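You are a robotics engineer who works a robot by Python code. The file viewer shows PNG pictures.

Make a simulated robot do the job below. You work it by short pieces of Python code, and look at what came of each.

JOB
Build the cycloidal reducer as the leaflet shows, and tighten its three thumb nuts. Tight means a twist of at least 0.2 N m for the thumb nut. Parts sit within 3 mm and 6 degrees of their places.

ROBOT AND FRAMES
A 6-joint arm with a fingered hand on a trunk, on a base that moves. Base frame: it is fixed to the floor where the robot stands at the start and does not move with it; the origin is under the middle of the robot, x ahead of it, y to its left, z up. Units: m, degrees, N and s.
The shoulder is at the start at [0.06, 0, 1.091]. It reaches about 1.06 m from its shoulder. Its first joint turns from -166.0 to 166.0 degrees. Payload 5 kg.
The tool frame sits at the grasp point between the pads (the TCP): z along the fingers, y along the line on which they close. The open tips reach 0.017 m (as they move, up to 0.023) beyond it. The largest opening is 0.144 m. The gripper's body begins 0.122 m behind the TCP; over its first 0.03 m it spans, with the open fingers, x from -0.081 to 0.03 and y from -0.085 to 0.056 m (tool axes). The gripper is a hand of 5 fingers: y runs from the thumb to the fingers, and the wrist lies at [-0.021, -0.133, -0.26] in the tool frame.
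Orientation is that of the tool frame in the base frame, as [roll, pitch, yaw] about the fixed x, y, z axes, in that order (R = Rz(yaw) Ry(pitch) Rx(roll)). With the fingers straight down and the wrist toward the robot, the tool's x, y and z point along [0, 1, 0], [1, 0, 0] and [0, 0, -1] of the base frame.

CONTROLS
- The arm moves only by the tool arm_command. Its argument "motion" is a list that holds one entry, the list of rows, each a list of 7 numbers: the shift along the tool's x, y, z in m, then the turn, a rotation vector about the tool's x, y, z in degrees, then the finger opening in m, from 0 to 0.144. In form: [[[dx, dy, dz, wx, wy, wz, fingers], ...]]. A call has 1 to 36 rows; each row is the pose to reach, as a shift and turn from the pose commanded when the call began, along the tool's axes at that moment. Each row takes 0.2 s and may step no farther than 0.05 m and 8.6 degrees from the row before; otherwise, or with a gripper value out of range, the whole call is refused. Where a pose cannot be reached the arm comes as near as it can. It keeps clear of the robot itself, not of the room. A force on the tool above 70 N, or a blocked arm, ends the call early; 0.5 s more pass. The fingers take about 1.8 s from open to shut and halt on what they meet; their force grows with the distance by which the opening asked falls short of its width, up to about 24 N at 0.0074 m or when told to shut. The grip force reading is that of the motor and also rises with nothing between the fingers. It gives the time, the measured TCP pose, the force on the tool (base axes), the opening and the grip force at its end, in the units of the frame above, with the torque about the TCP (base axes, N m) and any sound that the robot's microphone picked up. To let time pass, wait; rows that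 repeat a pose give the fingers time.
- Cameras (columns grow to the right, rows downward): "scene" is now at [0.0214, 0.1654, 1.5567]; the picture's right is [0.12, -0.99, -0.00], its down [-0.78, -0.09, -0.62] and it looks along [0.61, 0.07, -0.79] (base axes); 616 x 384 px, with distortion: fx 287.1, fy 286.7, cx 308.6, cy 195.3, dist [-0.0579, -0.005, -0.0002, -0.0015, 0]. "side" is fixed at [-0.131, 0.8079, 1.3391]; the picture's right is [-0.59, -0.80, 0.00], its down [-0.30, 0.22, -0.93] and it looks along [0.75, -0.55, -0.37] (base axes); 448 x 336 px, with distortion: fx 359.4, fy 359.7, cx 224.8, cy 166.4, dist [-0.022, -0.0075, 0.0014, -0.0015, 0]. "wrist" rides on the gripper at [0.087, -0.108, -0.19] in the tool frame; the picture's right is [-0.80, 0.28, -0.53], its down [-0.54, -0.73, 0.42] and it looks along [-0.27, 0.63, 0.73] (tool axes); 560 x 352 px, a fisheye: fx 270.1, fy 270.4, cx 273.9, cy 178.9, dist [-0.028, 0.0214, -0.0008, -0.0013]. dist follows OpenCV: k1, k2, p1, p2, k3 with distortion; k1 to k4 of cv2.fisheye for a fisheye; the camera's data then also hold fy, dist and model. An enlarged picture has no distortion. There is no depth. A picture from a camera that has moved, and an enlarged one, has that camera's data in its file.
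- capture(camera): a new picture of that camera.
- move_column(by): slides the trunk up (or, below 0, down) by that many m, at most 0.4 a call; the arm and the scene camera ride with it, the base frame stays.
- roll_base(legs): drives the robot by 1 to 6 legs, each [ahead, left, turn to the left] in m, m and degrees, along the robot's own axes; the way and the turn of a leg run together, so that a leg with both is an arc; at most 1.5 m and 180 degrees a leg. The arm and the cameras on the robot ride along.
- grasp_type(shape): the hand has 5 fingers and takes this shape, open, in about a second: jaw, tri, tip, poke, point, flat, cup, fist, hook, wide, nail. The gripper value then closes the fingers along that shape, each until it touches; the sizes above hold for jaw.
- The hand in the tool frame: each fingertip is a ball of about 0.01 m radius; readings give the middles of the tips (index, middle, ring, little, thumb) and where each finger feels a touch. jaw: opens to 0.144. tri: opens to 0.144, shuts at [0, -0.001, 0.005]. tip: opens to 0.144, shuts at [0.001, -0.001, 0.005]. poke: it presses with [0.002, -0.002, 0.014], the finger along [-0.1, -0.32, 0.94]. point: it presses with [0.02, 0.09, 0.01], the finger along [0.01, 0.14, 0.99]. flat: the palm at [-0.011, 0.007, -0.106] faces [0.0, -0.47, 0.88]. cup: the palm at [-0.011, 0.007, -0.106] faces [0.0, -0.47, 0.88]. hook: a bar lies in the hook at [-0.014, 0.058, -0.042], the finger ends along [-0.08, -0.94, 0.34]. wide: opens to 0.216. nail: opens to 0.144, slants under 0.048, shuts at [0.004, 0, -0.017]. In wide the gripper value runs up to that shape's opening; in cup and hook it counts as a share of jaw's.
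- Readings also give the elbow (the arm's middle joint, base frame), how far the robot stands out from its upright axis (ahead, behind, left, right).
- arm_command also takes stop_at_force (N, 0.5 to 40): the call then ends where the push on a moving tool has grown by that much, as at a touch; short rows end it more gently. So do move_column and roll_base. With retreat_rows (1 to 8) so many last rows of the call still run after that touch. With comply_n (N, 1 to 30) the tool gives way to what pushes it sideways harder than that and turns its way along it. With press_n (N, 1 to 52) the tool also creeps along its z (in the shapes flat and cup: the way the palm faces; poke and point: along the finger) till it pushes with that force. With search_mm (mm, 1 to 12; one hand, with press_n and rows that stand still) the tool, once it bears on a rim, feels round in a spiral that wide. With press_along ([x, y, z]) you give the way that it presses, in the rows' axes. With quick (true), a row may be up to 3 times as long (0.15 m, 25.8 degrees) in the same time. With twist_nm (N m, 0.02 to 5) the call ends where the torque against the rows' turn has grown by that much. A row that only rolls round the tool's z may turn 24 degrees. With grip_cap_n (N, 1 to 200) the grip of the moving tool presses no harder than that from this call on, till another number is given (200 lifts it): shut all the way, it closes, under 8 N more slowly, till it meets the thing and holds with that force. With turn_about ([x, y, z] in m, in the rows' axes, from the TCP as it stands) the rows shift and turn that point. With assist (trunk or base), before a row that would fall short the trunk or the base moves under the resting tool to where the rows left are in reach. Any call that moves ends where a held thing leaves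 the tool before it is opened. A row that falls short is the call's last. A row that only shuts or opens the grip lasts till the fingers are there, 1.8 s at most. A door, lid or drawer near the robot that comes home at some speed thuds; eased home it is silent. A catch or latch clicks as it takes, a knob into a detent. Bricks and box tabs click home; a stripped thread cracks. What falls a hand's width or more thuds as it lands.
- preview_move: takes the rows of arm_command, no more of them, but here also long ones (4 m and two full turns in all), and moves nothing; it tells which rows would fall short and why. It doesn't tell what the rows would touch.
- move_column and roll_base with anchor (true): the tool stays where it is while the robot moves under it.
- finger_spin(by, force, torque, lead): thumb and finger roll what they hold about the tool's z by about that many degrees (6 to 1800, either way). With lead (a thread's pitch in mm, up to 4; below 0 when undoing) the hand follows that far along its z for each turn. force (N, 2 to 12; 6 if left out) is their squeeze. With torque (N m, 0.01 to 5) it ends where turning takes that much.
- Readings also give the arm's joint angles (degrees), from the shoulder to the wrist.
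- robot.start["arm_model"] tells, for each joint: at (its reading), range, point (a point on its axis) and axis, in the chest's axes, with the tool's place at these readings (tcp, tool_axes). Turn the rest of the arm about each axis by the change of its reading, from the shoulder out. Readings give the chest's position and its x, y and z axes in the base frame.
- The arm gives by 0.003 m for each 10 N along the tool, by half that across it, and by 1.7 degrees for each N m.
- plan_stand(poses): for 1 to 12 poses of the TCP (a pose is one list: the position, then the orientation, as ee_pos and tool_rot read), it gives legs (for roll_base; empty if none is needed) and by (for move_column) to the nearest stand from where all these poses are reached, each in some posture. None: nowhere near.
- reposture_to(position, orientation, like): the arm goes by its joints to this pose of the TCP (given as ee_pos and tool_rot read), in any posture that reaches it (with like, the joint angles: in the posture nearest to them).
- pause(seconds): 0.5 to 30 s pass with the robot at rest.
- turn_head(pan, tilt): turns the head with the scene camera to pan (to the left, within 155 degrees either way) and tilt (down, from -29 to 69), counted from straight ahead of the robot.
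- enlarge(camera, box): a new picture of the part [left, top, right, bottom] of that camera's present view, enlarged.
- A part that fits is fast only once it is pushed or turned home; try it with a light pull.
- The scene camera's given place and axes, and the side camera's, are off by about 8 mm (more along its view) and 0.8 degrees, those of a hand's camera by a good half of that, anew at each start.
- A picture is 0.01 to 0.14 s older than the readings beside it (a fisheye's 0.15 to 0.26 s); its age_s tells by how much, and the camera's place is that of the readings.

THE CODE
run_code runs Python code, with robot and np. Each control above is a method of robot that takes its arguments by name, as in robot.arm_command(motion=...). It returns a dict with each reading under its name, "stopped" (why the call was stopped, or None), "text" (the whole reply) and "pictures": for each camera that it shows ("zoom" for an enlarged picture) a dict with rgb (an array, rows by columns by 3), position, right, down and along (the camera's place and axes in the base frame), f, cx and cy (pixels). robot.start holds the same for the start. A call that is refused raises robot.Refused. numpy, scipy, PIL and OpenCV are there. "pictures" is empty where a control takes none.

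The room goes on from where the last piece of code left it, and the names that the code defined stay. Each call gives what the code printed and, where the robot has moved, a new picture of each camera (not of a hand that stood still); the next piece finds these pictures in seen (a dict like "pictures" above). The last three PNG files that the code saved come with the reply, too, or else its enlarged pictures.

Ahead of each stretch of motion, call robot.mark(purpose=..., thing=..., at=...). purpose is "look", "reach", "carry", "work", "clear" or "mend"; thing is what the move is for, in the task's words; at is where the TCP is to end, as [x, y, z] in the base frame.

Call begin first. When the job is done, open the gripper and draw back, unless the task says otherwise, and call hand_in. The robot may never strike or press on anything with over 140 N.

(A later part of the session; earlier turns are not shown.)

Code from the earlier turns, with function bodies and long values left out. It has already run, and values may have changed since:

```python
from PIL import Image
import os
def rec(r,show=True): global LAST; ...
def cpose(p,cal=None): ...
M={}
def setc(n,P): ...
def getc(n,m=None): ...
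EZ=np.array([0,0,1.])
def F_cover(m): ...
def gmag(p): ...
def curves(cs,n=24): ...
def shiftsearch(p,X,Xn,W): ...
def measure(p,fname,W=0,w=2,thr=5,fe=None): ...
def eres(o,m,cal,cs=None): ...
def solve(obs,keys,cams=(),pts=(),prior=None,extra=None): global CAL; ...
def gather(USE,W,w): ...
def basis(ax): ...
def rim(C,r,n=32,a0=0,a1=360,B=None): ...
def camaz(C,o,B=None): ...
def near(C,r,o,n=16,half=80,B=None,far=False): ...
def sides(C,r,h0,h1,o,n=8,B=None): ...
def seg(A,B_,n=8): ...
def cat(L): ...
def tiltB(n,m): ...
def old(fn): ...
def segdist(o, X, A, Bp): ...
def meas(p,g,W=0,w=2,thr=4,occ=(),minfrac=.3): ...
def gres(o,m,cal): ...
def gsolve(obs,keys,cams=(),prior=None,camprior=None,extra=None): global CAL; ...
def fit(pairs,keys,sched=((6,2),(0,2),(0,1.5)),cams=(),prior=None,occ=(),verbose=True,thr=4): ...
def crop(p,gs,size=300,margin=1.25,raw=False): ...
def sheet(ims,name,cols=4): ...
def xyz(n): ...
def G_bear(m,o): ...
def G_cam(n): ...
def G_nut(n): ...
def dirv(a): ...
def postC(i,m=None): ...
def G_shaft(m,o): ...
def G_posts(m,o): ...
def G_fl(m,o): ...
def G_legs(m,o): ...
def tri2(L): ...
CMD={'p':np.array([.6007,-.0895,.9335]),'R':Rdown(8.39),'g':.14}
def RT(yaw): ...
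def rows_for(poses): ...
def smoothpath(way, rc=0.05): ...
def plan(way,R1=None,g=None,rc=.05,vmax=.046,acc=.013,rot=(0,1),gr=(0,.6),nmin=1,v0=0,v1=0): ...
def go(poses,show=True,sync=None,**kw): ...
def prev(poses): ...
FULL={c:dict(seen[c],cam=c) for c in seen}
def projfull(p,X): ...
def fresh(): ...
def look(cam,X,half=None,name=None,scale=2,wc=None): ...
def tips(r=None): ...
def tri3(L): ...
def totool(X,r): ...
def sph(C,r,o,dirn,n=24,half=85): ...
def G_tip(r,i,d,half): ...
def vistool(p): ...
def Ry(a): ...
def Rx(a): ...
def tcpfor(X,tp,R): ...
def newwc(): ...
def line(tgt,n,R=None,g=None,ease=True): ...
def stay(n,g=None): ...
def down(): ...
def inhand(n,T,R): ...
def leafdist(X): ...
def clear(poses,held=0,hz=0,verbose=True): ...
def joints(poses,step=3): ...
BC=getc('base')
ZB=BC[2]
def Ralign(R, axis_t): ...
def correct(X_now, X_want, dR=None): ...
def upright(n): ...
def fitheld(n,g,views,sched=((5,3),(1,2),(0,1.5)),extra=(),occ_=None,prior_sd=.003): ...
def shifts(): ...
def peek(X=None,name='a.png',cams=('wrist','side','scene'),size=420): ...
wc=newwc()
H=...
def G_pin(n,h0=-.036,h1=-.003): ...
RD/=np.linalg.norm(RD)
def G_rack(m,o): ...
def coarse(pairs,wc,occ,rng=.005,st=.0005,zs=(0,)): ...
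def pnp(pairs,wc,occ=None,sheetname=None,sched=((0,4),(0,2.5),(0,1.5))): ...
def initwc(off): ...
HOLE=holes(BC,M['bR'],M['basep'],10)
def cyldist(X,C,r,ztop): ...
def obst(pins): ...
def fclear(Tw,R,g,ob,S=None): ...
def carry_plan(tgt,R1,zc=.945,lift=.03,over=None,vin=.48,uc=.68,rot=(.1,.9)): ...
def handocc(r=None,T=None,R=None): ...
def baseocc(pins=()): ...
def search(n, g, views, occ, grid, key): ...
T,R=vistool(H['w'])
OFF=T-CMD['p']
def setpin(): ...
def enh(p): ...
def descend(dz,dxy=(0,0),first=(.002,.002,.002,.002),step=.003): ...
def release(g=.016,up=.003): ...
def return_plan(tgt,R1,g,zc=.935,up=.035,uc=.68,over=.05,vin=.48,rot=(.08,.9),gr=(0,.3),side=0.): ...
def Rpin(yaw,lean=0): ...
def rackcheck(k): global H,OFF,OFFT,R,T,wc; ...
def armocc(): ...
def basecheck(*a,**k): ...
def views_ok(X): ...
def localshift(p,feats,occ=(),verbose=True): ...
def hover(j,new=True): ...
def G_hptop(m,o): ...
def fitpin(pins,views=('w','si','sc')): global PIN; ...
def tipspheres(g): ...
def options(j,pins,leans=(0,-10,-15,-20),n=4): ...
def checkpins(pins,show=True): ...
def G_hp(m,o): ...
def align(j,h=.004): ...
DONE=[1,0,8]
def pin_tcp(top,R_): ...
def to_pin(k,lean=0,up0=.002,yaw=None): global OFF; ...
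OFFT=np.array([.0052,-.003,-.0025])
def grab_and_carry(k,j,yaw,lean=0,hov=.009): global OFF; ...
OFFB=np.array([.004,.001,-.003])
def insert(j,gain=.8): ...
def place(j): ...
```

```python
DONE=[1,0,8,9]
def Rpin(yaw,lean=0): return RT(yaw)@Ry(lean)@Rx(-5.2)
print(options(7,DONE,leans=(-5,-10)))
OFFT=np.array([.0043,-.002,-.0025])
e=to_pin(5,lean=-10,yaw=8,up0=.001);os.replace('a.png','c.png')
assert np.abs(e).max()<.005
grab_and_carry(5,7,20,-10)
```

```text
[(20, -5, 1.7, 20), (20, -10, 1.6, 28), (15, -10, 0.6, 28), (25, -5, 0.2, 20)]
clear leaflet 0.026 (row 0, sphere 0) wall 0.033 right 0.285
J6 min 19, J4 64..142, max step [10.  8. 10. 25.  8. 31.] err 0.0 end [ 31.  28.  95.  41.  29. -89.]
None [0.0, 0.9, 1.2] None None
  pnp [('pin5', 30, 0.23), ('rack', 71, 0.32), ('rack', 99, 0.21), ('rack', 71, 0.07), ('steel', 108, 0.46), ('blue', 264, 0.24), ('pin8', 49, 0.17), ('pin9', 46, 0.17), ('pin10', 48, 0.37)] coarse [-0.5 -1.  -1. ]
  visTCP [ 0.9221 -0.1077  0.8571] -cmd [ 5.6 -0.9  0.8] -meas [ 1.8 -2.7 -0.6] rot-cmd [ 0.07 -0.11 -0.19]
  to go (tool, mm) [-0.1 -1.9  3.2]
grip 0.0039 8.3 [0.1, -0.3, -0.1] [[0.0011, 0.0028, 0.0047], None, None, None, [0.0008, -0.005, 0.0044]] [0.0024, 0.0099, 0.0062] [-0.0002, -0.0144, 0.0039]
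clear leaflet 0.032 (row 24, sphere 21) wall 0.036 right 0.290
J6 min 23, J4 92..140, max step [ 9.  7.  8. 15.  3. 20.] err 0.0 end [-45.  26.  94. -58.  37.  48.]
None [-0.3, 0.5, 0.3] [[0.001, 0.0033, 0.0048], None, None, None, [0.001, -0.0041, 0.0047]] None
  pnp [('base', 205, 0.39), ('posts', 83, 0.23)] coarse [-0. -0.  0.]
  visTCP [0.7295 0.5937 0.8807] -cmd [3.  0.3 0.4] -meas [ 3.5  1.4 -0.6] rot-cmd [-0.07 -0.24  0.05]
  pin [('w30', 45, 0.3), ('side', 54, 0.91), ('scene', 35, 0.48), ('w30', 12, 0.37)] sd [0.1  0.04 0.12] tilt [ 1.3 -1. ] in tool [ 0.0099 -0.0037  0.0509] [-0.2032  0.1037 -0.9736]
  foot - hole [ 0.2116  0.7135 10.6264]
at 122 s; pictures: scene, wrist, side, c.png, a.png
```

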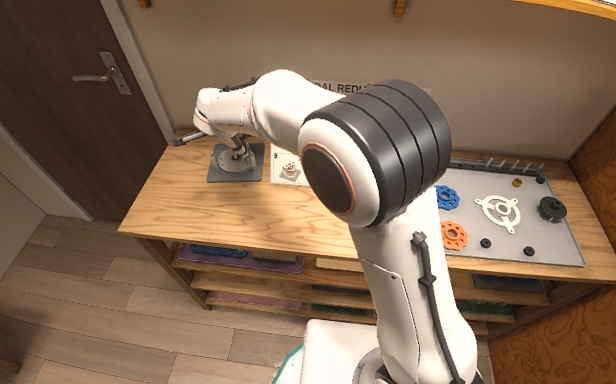

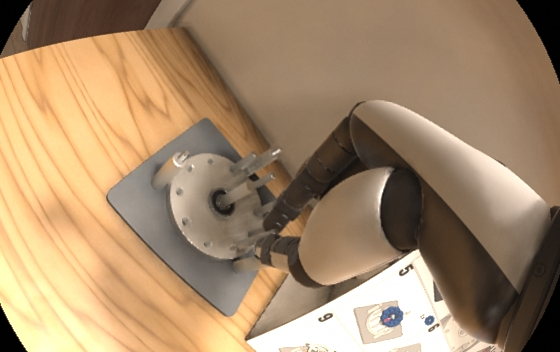

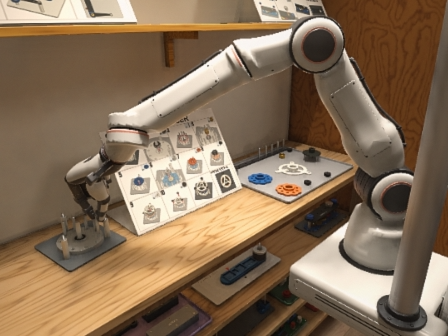

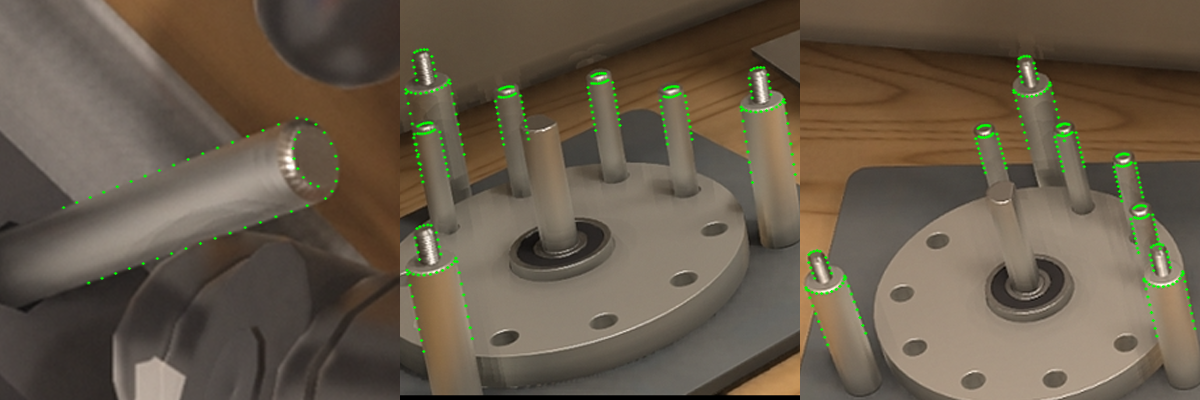

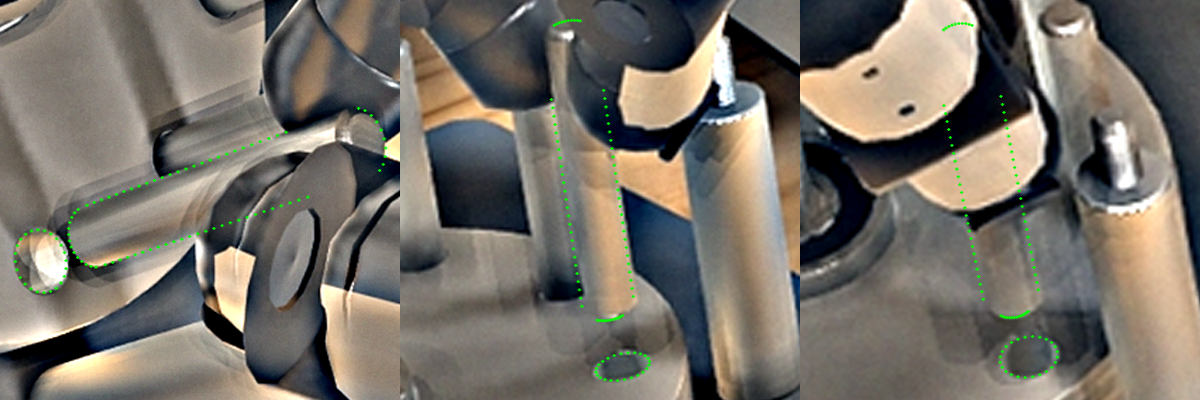

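```python
M['hpy']-=.0003
d=insert(7)
```

```text
insert None depth 12.6 mm F [0.9, -0.3, 1.8] meas-cmd [1.  0.5 1.4] [[0.0018, 0.0033, 0.0052], None, None, None, [0.0017, -0.0046, 0.0052]] 0.0039 None
at 124 s; pictures: scene, wrist, side, b.png
```

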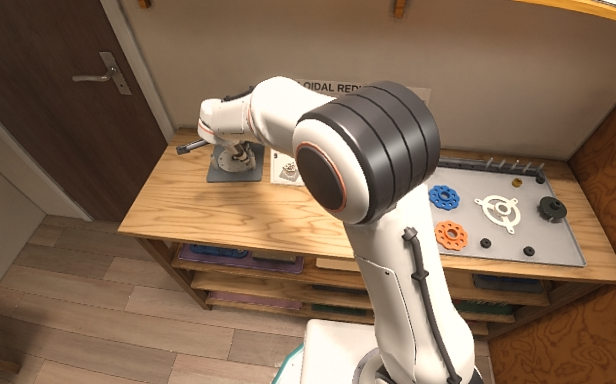

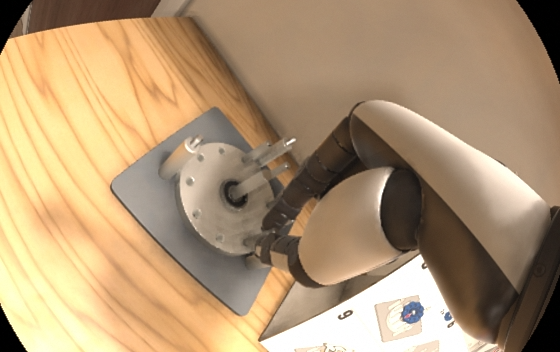

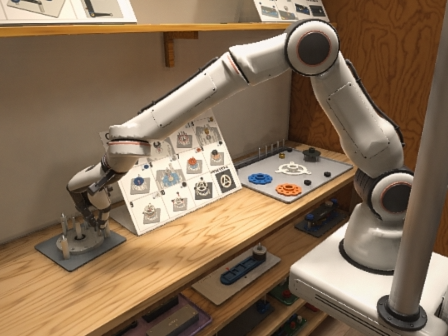

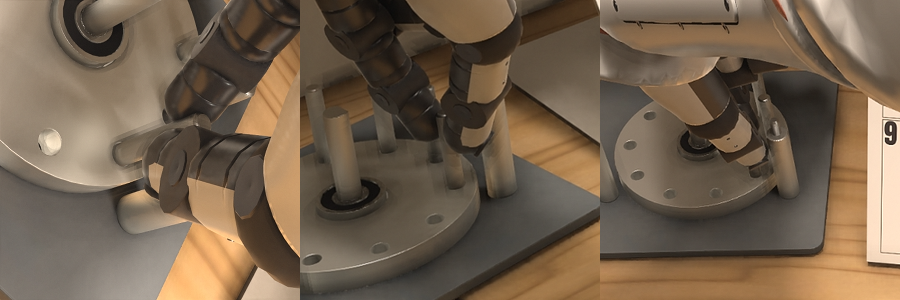

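```python
DONE=[1,0,8,9,7]
OFFT=np.array([.005,-.0015,-.001]);OFFB=np.array([.0038,.001,-.002])
def cycle(k,j,yaw,ryaw=None):
    e=to_pin(k,yaw=ryaw,up0=.001);im=np.array(Image.open('a.png'))
    assert np.abs(e).max()<.006
    grab_and_carry(k,j,yaw,0)
    Image.fromarray(np.vstack([im,np.array(Image.open('a.png'))])).resize((960,640),Image.LANCZOS).save('a.png')
cycle(6,4,30,-6)
```

```text
clear leaflet 0.039 (row 0, sphere 22) wall 0.034 right 0.228
J6 min 22, J4 88..141, max step [ 9.  7.  9. 17.  3. 20.] err 0.0 end [ 35.  32.  89.  36.  32. -72.]
None [0.2, -0.3, -0.2] None None
  pnp [('pin6', 34, 0.16), ('rack', 41, 0.65), ('rack', 89, 0.37), ('rack', 9, 0.15), ('steel', 107, 0.37), ('blue', 242, 0.29), ('pin10', 30, 0.22)] coarse [ 1.5 -1.  -1. ]
  visTCP [ 0.926  -0.1524  0.8555] -cmd [ 4.9 -2.8  1. ] -meas [ 3.8 -3.2 -0.7] rot-cmd [-0.17 -0.07 -0.06]
  to go (tool, mm) [ 1.3 -0.1  2. ]
grip 0.0047 8.3 [-0.7, 0.0, 0.1] [[0.0024, 0.0025, 0.0051], None, None, None, [-0.0001, -0.0047, 0.0044]] [0.0017, 0.0117, 0.0064] [-0.0001, -0.0131, 0.0042]
clear leaflet 0.066 (row 7, sphere 30) wall 0.036 right 0.234
J6 min 23, J4 87..140, max step [ 8.  7.  9.  9.  3. 13.] err 0.0 end [-44.  30.  89. -33.  25.  29.]
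None [0.0, 0.7, 0.2] [[0.0018, 0.0028, 0.005], None, None, None, [0.0011, -0.0045, 0.005]] None
  pnp [('base', 135, 0.37), ('posts', 73, 0.21)] coarse [-2.   0.5 -1. ]
  visTCP [0.7095 0.6686 0.8785] -cmd [ 4.5  1.4 -0.7] -meas [ 2.   1.8 -2.1] rot-cmd [-0.07  0.04 -0.23]
  pin [('w32', 36, 0.34), ('side', 62, 0.29), ('scene', 30, 0.57), ('w32', 12, 0.68)] sd [0.08 0.03 0.11] tilt [ 0.2 -0.9] in tool [ 0.0029 -0.0047  0.0495] [-0.0148  0.0826 -0.9965]
  foot - hole [-0.0361  2.0157 10.5814]
at 140 s; pictures: scene, wrist, side, a.png
```

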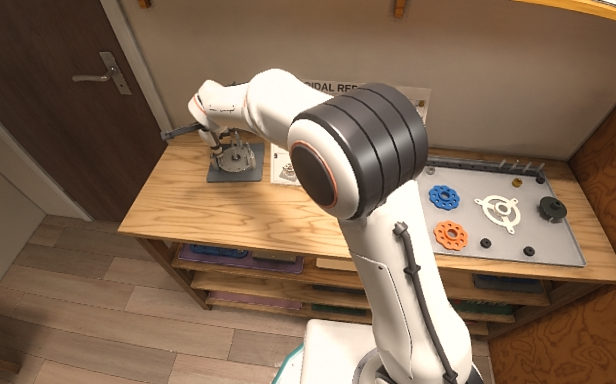

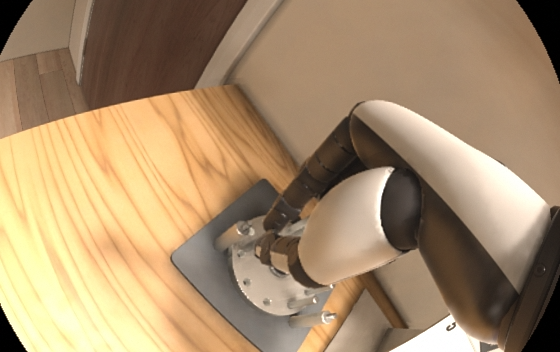

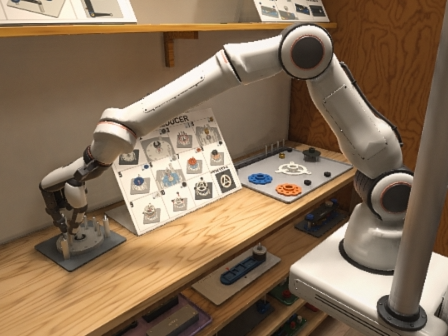

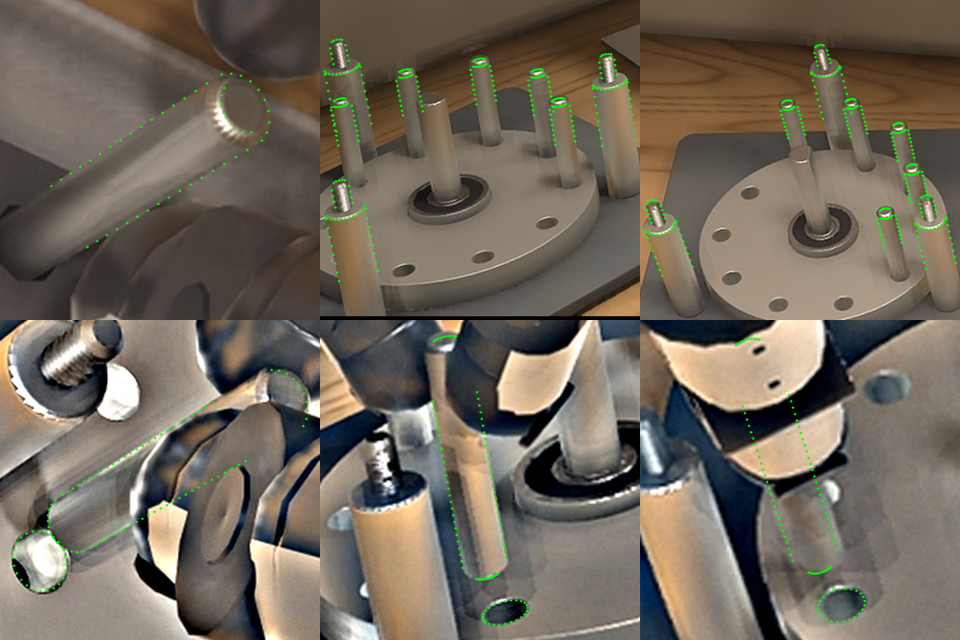

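```python
d=insert(4,.85)
```

```text
insert stopped in row 10: the force on the tool changed by as much as was asked; the commanded pose now lies on the row's line, as far along as the tool got depth 12.5 mm F [-0.9, 0.0, 1.6] meas-cmd [ 2.1 -0.6 -0.5] [[0.0018, 0.0041, 0.0049], None, None, None, [0.0018, -0.0037, 0.0053]] 0.0044 None
at 143 s; pictures: scene, wrist, side, b.png
```

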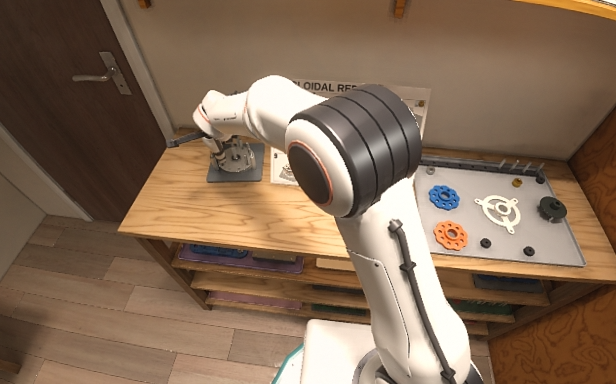

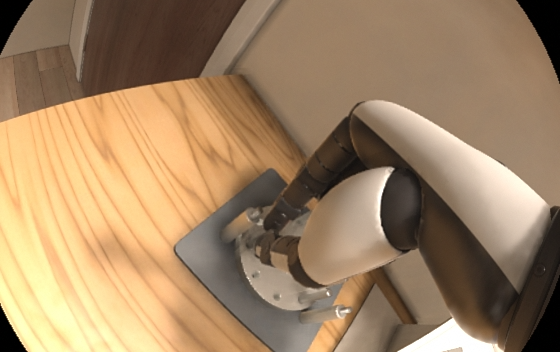

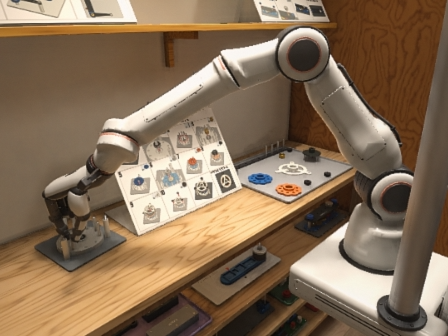

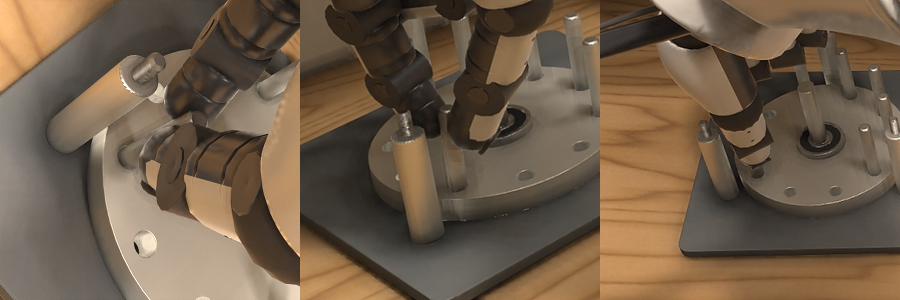

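```python
DONE=[1,0,8,9,7,4]
def infront(X):
    p=FULL['wrist'];o,Rc,_=cpose(p);Y=Rc.T@(X-o);u=projfull(p,X)[0]
    return Y[2]>0 and 30<u[0]<520 and 15<u[1]<345
def rackcheck(k):
    global OFF,H,wc,T,R,OFFT
    setc('off',[.0035,-.0025,-.0005]);fresh();wc=initwc(getc('off'));P=getc('pin%d'%k)
    H={'w':look('wrist',P-[0,0,.03],1.3,wc=wc),'l':look('wrist',P-RD*.07-[0,0,.04],1.5,wc=wc)}
    prs=[(H['w'],'pin%d'%k),(H['w'],'rack'),(H['l'],'rack')]
    for n,s in(('steel',1),('blue',1.2),('brass',1),('cover',1.5)):
        if infront(getc(n)): H[n]=look('wrist',getc(n),s,wc=wc);prs.append((H[n],n))
    T,R=pnp(prs,wc);setc('off',T-LAST['ee_pos']);OFF=T-CMD['p'];OFFT=.5*OFFT+.5*OFF
    e=CMD['R'].T@(pin_tcp(P,CMD['R'])-CMD['p']);print('  to go (tool, mm)',np.round(e*1e3,1));return e
OFFT=np.array([.005,-.002,0]);OFFB=np.array([.004,.0015,-.0012])
print(options(3,DONE,leans=(0,)))
cycle(7,3,70,-10)
```

```text
[(70, 0, 4.7, 47), (65, 0, 3.2, 54), (75, 0, 2.5, 39), (60, 0, 1.2, 63)]
clear leaflet 0.067 (row 40, sphere 30) wall 0.034 right 0.185
J6 min 22, J4 84..141, max step [ 8.  7.  9.  9.  2. 13.] err 0.0 end [ 37.  35.  85.  33.  32. -67.]
None [0.0, 0.2, 0.3] None None
  pnp [('pin7', 33, 0.51), ('rack', 41, 0.15), ('rack', 88, 0.05), ('brass', 111, 0.45)] coarse [-1.  -0.5 -1. ]
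  visTCP [ 0.9334 -0.1927  0.8529] -cmd [ 6.7 -2.2 -0.6] -meas [ 2.8 -2.9 -1.8] rot-cmd [-0.39  0.06 -0.22]
  to go (tool, mm) [ 0.2 -1.7 -0.7]
grip 0.0078 7.8 [-0.4, 0.6, 0.4] [[0.0017, 0.002, 0.0049], None, None, None, [0.001, -0.0045, 0.0038]] [0.0027, 0.0111, 0.0045] [-0.0002, -0.0125, 0.0033]
clear leaflet 0.055 (row 26, sphere 17) wall 0.038 right 0.191
J6 min 30, J4 70..137, max step [ 6.  8. 12.  3.  5.  4.] err 0.0 end [-34.  40.  73.  28.  44. -73.]
None [-0.1, -0.1, -0.4] [[0.0008, 0.0037, 0.0045], None, None, None, [0.0005, -0.0038, 0.0056]] None
  pnp [('base', 124, 0.24), ('posts', 41, 0.28)] coarse [-0.   0.5 -1. ]
  visTCP [0.7329 0.687  0.877 ] -cmd [ 3.3  2.4 -1.4] -meas [3.1 1.4 0.3] rot-cmd [0.24 0.1  0.08]
  pin [('w34', 37, 0.16), ('side', 35, 0.4), ('scene', 32, 0.82), ('w34', 13, 0.28)] sd [0.04 0.04 0.08] tilt [0.9 0.4] in tool [ 0.0024 -0.0047  0.0497] [-0.0124  0.1039 -0.9945]
  foot - hole [-1.6634  1.8955  8.8999]
at 159 s; pictures: scene, wrist, side, a.png
```

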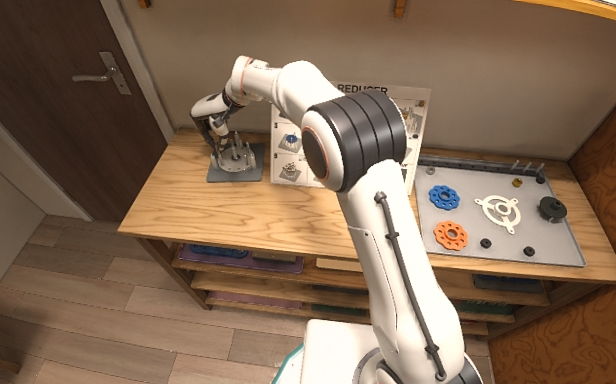

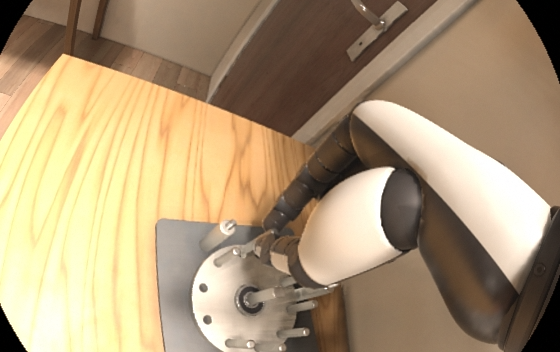

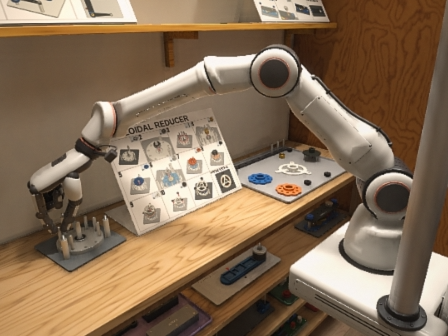

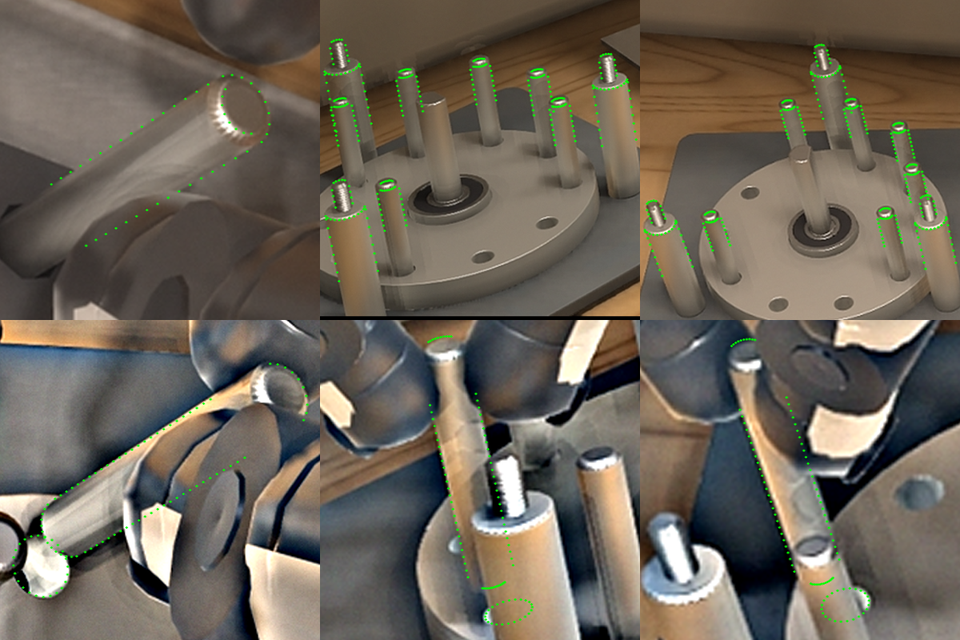

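```python
M['hpx']+=.0005;M['hpy']-=.0002;M['hpz']-=.0008
d=place(3)
```

```text
[-0.2, 1.3, -1.0] [[0.0008, 0.0036, 0.0055], None, None, None, [0.0011, -0.0043, 0.005]] 0.0048
  pnp [('base', 124, 0.3), ('posts', 47, 0.34)] coarse [-0. -1.  1.]
  visTCP [0.7335 0.6848 0.8745] -cmd [ 3.7  2.2 -0.9] -meas [3.1 0.3 1.2] rot-cmd [-0.09  0.21 -0.31]
  pin [('w35', 38, 0.23), ('side', 27, 0.31), ('scene', 31, 0.44), ('w35', 13, 0.33)] sd [0.06 0.05 0.1 ] tilt [0.5 0.3] in tool [ 0.0022 -0.0043  0.0504] [-0.0191  0.1049 -0.9943]
  foot - hole [0.0011 0.1248 5.6775]
insert None depth 9.0 mm F [-0.2, 0.9, 4.2] meas-cmd [2.5 0.4 1.9] [[0.0019, 0.0032, 0.0047], None, None, None, [0.001, -0.0034, 0.0042]] 0.0048 None
at 162 s; pictures: scene, wrist, side, a.png, b.png
```

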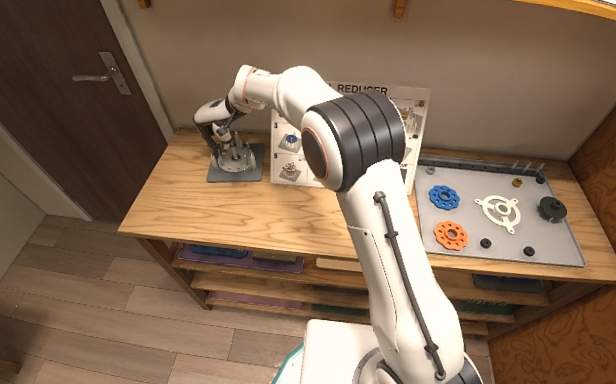

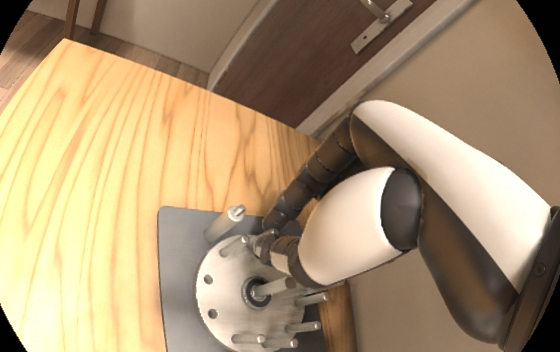

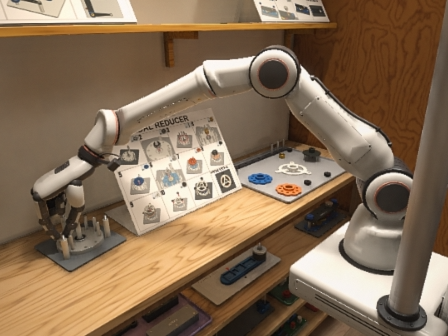

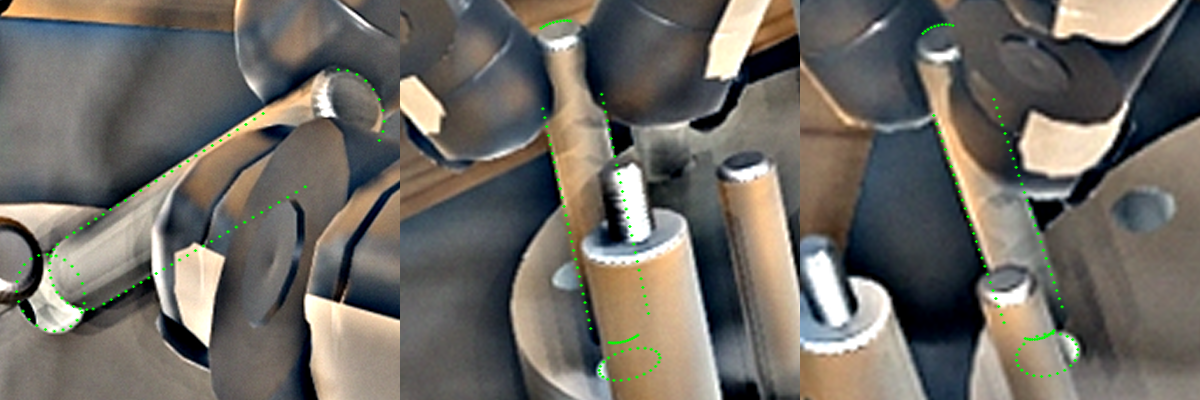

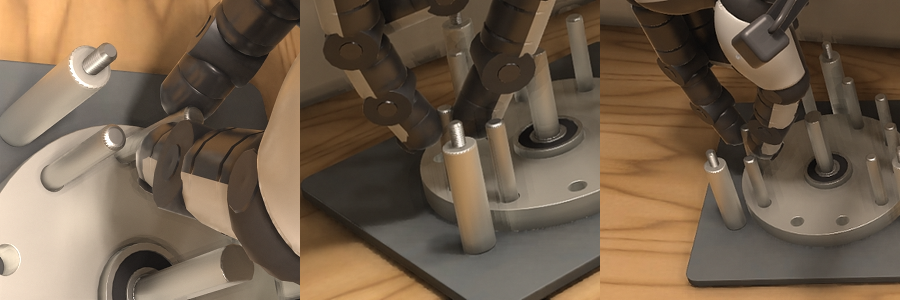

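```python
DONE=[1,0,8,9,7,4,3]
OFFT=np.array([.0058,-.002,-.0003])
print(options(2,DONE,leans=(0,)))
cycle(8,2,37,-14)
```

```text
[(35, 0, 4.2, 69), (30, 0, 3.6, 72), (40, 0, 2.1, 67), (25, 0, 1.6, 75)]
clear leaflet 0.068 (row 15, sphere 30) wall 0.035 right 0.142
J6 min 31, J4 74..138, max step [ 6.  8. 10.  4.  4.  5.] err 0.0 end [ 40.  38.  80.  30.  33. -62.]
None [0.1, -0.1, 1.0] None None
  pnp [('pin8', 34, 0.34), ('rack', 38, 0.29), ('rack', 85, 0.17), ('brass', 110, 0.48)] coarse [ 0.5 -2.  -1. ]
  visTCP [ 0.9376 -0.2365  0.8522] -cmd [ 5.9 -4.5 -1.6] -meas [ 4.2 -4.7 -2.4] rot-cmd [-0.36  0.09 -0.14]
  to go (tool, mm) [ 2.5 -0.3 -1.3]
grip 0.0075 8.0 [0.0, 0.3, -0.1] [[0.0014, 0.0046, 0.0058], None, None, None, [0.0005, -0.0036, 0.0044]] [0.0019, 0.0115, 0.0047] [0.0016, -0.0127, 0.0042]
clear leaflet 0.070 (row 36, sphere 30) wall 0.038 right 0.150
J6 min 23, J4 75..140, max step [ 7.  7. 10.  7.  4. 10.] err 0.0 end [-39.  37.  78. -11.  27.  -1.]
None [-0.4, 0.5, -0.6] [[0.0009, 0.0041, 0.0048], None, None, None, [0.0013, -0.0035, 0.0045]] None
  pnp [('base', 125, 0.28), ('posts', 50, 0.16)] coarse [-0.5 -0.5  0. ]
  visTCP [0.7613 0.6817 0.8785] -cmd [ 3.6 -0.4  0.2] -meas [2.6 0.5 0.2] rot-cmd [-0.28 -0.18  0.  ]
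  pin [('w37', 19, 0.7), ('side', 36, 0.17), ('scene', 37, 0.15), ('w37', 11, 0.26)] sd [0.08 0.05 0.1 ] tilt [-0.  -1.2] in tool [ 0.0016 -0.0021  0.051 ] [-0.021  0.074 -0.997]
  foot - hole [ 0.3728 -0.564   9.2681]
at 179 s; pictures: scene, wrist, side, a.png
```

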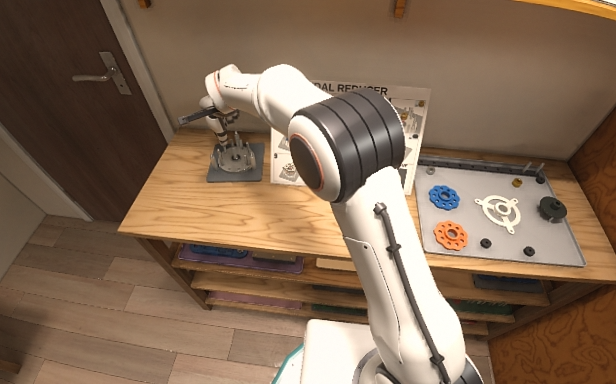

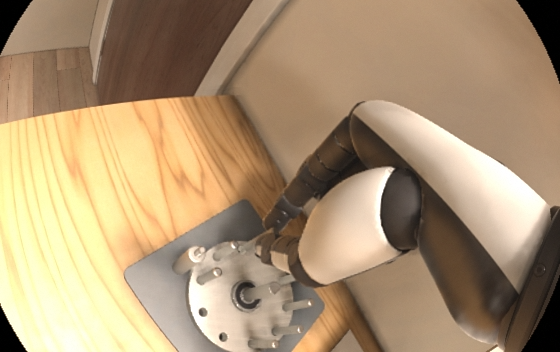

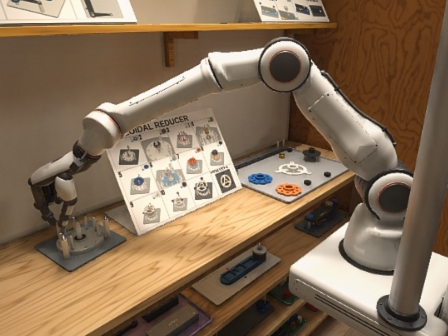

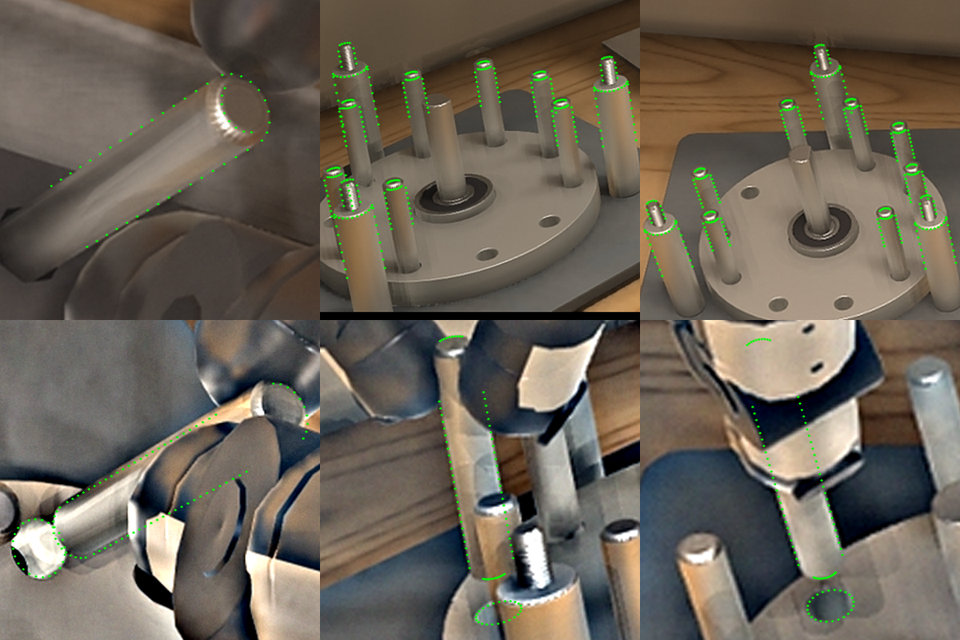

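```python
d=insert(2)
assert d>.008 and LAST['contact_force'][2]<6
DONE=[1,0,8,9,7,4,3,2]
OFFT=np.array([.006,-.0035,-.001]);print(options(6,DONE,leans=(0,)))
cycle(9,6,55,-18)
```

```text
insert stopped in row 10: the force on the tool changed by as much as was asked; the commanded pose now lies on the row's line, as far along as the tool got depth 11.2 mm F [-0.4, 0.4, 1.5] meas-cmd [ 1.2 -0.2 -0.5] [[0.0015, 0.0037, 0.0041], None, None, None, [0.0012, -0.0031, 0.003]] 0.0074 None
[(50, 0, 7.9, 39), (55, 0, 10.3, 37), (60, 0, 12.9, 35), (65, 0, 12.9, 32)]
clear leaflet 0.071 (row 0, sphere 3) wall 0.036 right 0.099
J6 min 21, J4 74..141, max step [ 7.  7.  9.  7.  3. 10.] err 0.0 end [ 42.  41.  75.  25.  34. -56.]
None [0.5, 0.4, -0.2] None None
  pnp [('pin9', 35, 0.4), ('rack', 39, 0.34), ('rack', 83, 0.23), ('brass', 111, 0.35)] coarse [-0.  -0.5 -1. ]
  visTCP [ 0.9431 -0.2755  0.8518] -cmd [ 6.  -3.6 -2.7] -meas [ 4.1 -3.2 -2.5] rot-cmd [-0.21 -0.03 -0.08]
  to go (tool, mm) [ 0.1  0.1 -1.6]
grip 0.0058 7.8 [1.2, -0.2, 0.9] [[0.0018, 0.0037, 0.0055], None, None, None, [0.0005, -0.0042, 0.0041]] [0.0021, 0.0113, 0.0055] [0.0004, -0.013, 0.004]
clear leaflet 0.044 (row 26, sphere 2) wall 0.039 right 0.107
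J6 min 27, J4 75..138, max step [7. 7. 9. 4. 3. 4.] err 0.0 end [-34.  25.  96.  32.  27. -59.]
None [0.1, 0.0, 0.2] [[0.001, 0.004, 0.0056], None, None, None, [0.001, -0.0037, 0.0036]] None
  pnp [('base', 89, 0.19), ('posts', 47, 0.16)] coarse [-0.5 -0.5 -1. ]
  visTCP [0.7081 0.6104 0.8782] -cmd [ 4.9  0.4 -0.2] -meas [ 3.2  1.3 -1.7] rot-cmd [-0.02 -0.   -0.34]
  pin [('w39', 42, 0.15), ('side', 65, 0.33), ('scene', 49, 0.18), ('w39', 13, 0.29)] sd [0.05 0.03 0.06] tilt [0.5 0.6] in tool [ 0.0028 -0.0039  0.05  ] [-0.0035  0.1046 -0.9945]
  foot - hole [-0.353  -0.0635  9.8961]
at 199 s; pictures: scene, wrist, side, b.png, a.png
```

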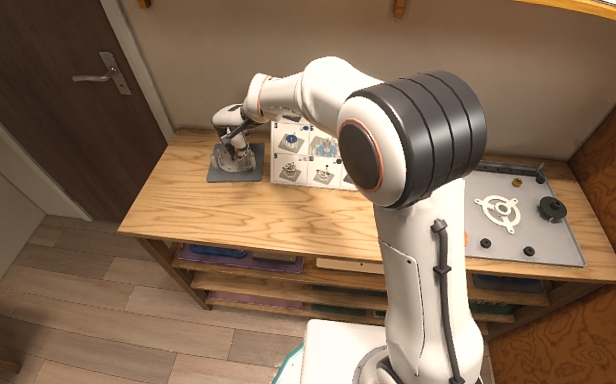

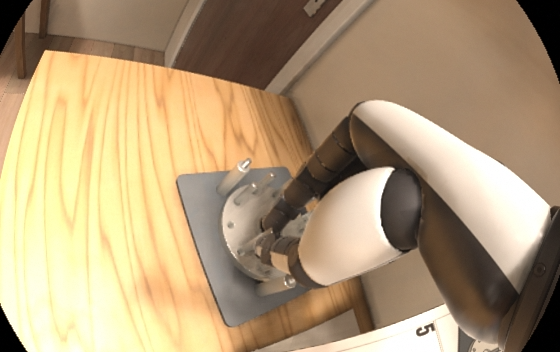

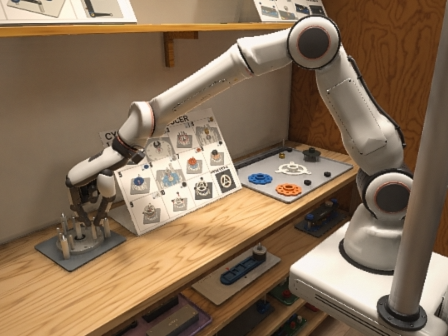

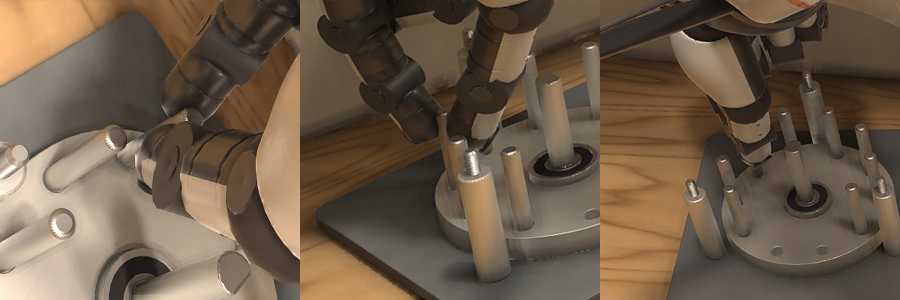

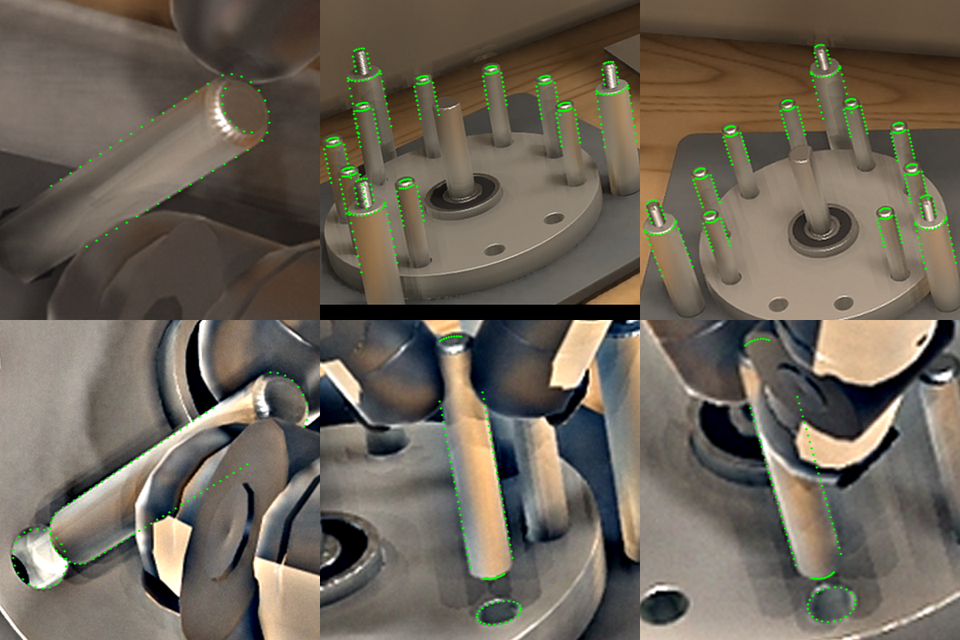

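```python
d=insert(6);os.remove('b.png')
assert d>.008 and LAST['contact_force'][2]<6
DONE=[1,0,8,9,7,4,3,2,6]
OFFT=np.array([.006,-.0038,-.002]);print(options(5,DONE,leans=(0,)))
cycle(10,5,12,-22)
```

```text
insert stopped in row 10: the force on the tool changed by as much as was asked; the commanded pose now lies on the row's line, as far along as the tool got depth 11.8 mm F [-1.2, -0.4, 1.6] meas-cmd [ 1.7  1.3 -0.5] [[0.0013, 0.0042, 0.0059], None, None, None, [0.0006, -0.004, 0.0039]] 0.0062 None
[(10, 0, 6.0, 60), (15, 0, 5.5, 62), (5, 0, 3.9, 58), (20, 0, 3.6, 65)]
clear leaflet 0.051 (row 0, sphere 21) wall 0.038 right 0.057
J6 min 25, J4 67..138, max step [ 7.  7. 10.  4.  4.  5.] err 0.0 end [ 43.  44.  68.  20.  35. -51.]
None [-0.9, -0.7, 0.2] None None
  pnp [('pin10', 40, 0.14), ('rack', 39, 0.48), ('rack', 81, 0.37), ('brass', 105, 0.57)] coarse [-1.   0.5 -1. ]
  visTCP [ 0.9459 -0.317   0.8505] -cmd [ 3.4 -4.1 -5. ] -meas [ 3.2 -2.6 -3.2] rot-cmd [-0.14  0.11 -0.04]
  to go (tool, mm) [ 0.9  2.7 -2.8]
grip 0.0079 8.1 [0.2, 0.2, 0.6] [[0.0018, 0.0041, 0.0044], None, None, None, [0.0004, -0.0027, 0.0043]] [0.0022, 0.0122, 0.0056] [0.0009, -0.0122, 0.0044]
clear leaflet 0.064 (row 27, sphere 0) wall 0.039 right 0.066
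J6 min 23, J4 67..140, max step [ 8.  7. 10. 11.  4. 14.] err 0.0 end [-48.  27.  93. -57.  38.  61.]
None [0.2, 0.2, 0.5] [[0.0021, 0.0046, 0.0051], None, None, None, [0.0008, -0.0022, 0.005]] None
  pnp [('base', 58, 0.15), ('posts', 50, 0.18)] coarse [-1.  1. -1.]
  visTCP [0.6953 0.6386 0.8754] -cmd [ 2.3  0.9 -2.8] -meas [ 2.7  2.2 -1.9] rot-cmd [-0.25 -0.11  0.04]
  pin [('w41', 22, 0.83), ('side', 52, 0.38), ('scene', 36, 0.23), ('w41', 13, 0.64)] sd [0.09 0.05 0.11] tilt [1.3 0.1] in tool [ 0.0016 -0.0033  0.0514] [-0.0114  0.1132 -0.9935]
  foot - hole [-1.5873 -0.3098  5.7979]
at 218 s; pictures: scene, wrist, side, a.png
```

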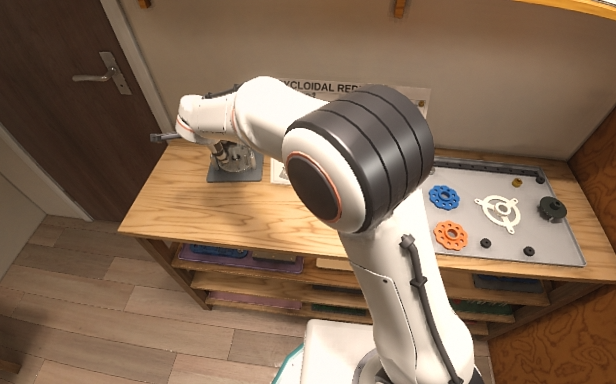

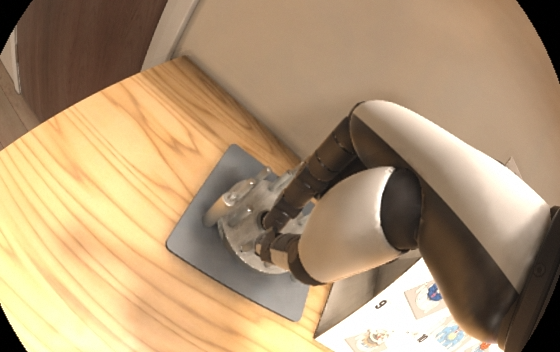

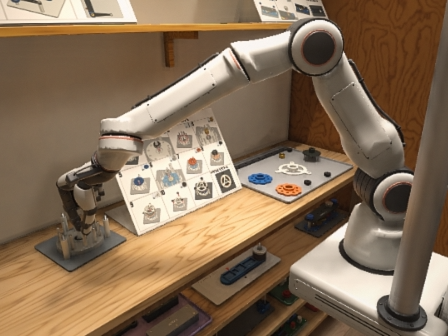

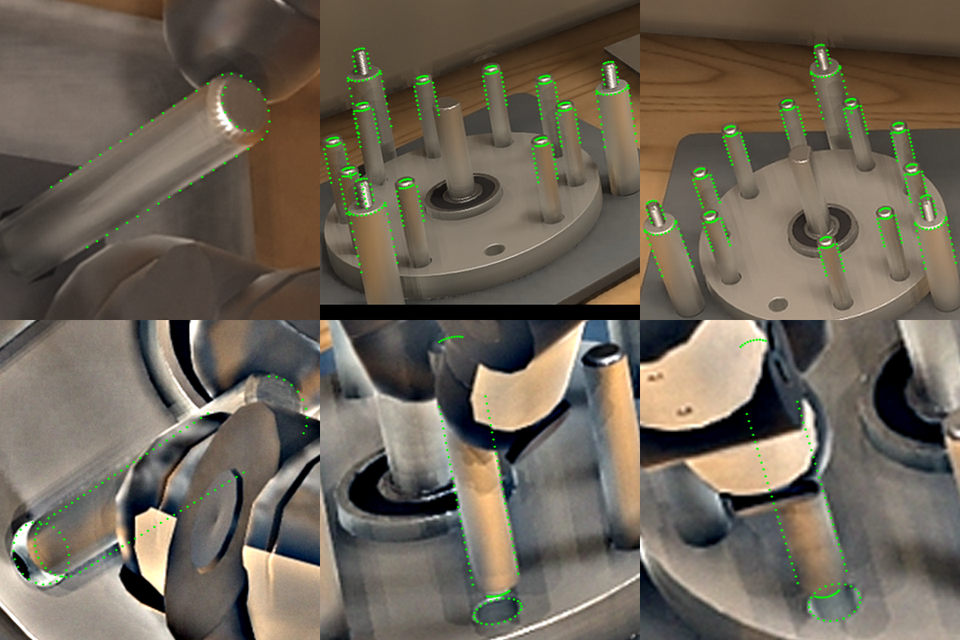

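```python
M['hpz']+=.0005
d=insert(5,.7)
```

```text
insert None depth 10.4 mm F [-0.8, 0.5, 1.6] meas-cmd [ 1.8 -0.7  1.6] [[0.0018, 0.0047, 0.0049], None, None, None, [0.0011, -0.0028, 0.0051]] 0.0031 None
at 220 s; pictures: scene, wrist, side, b.png
```

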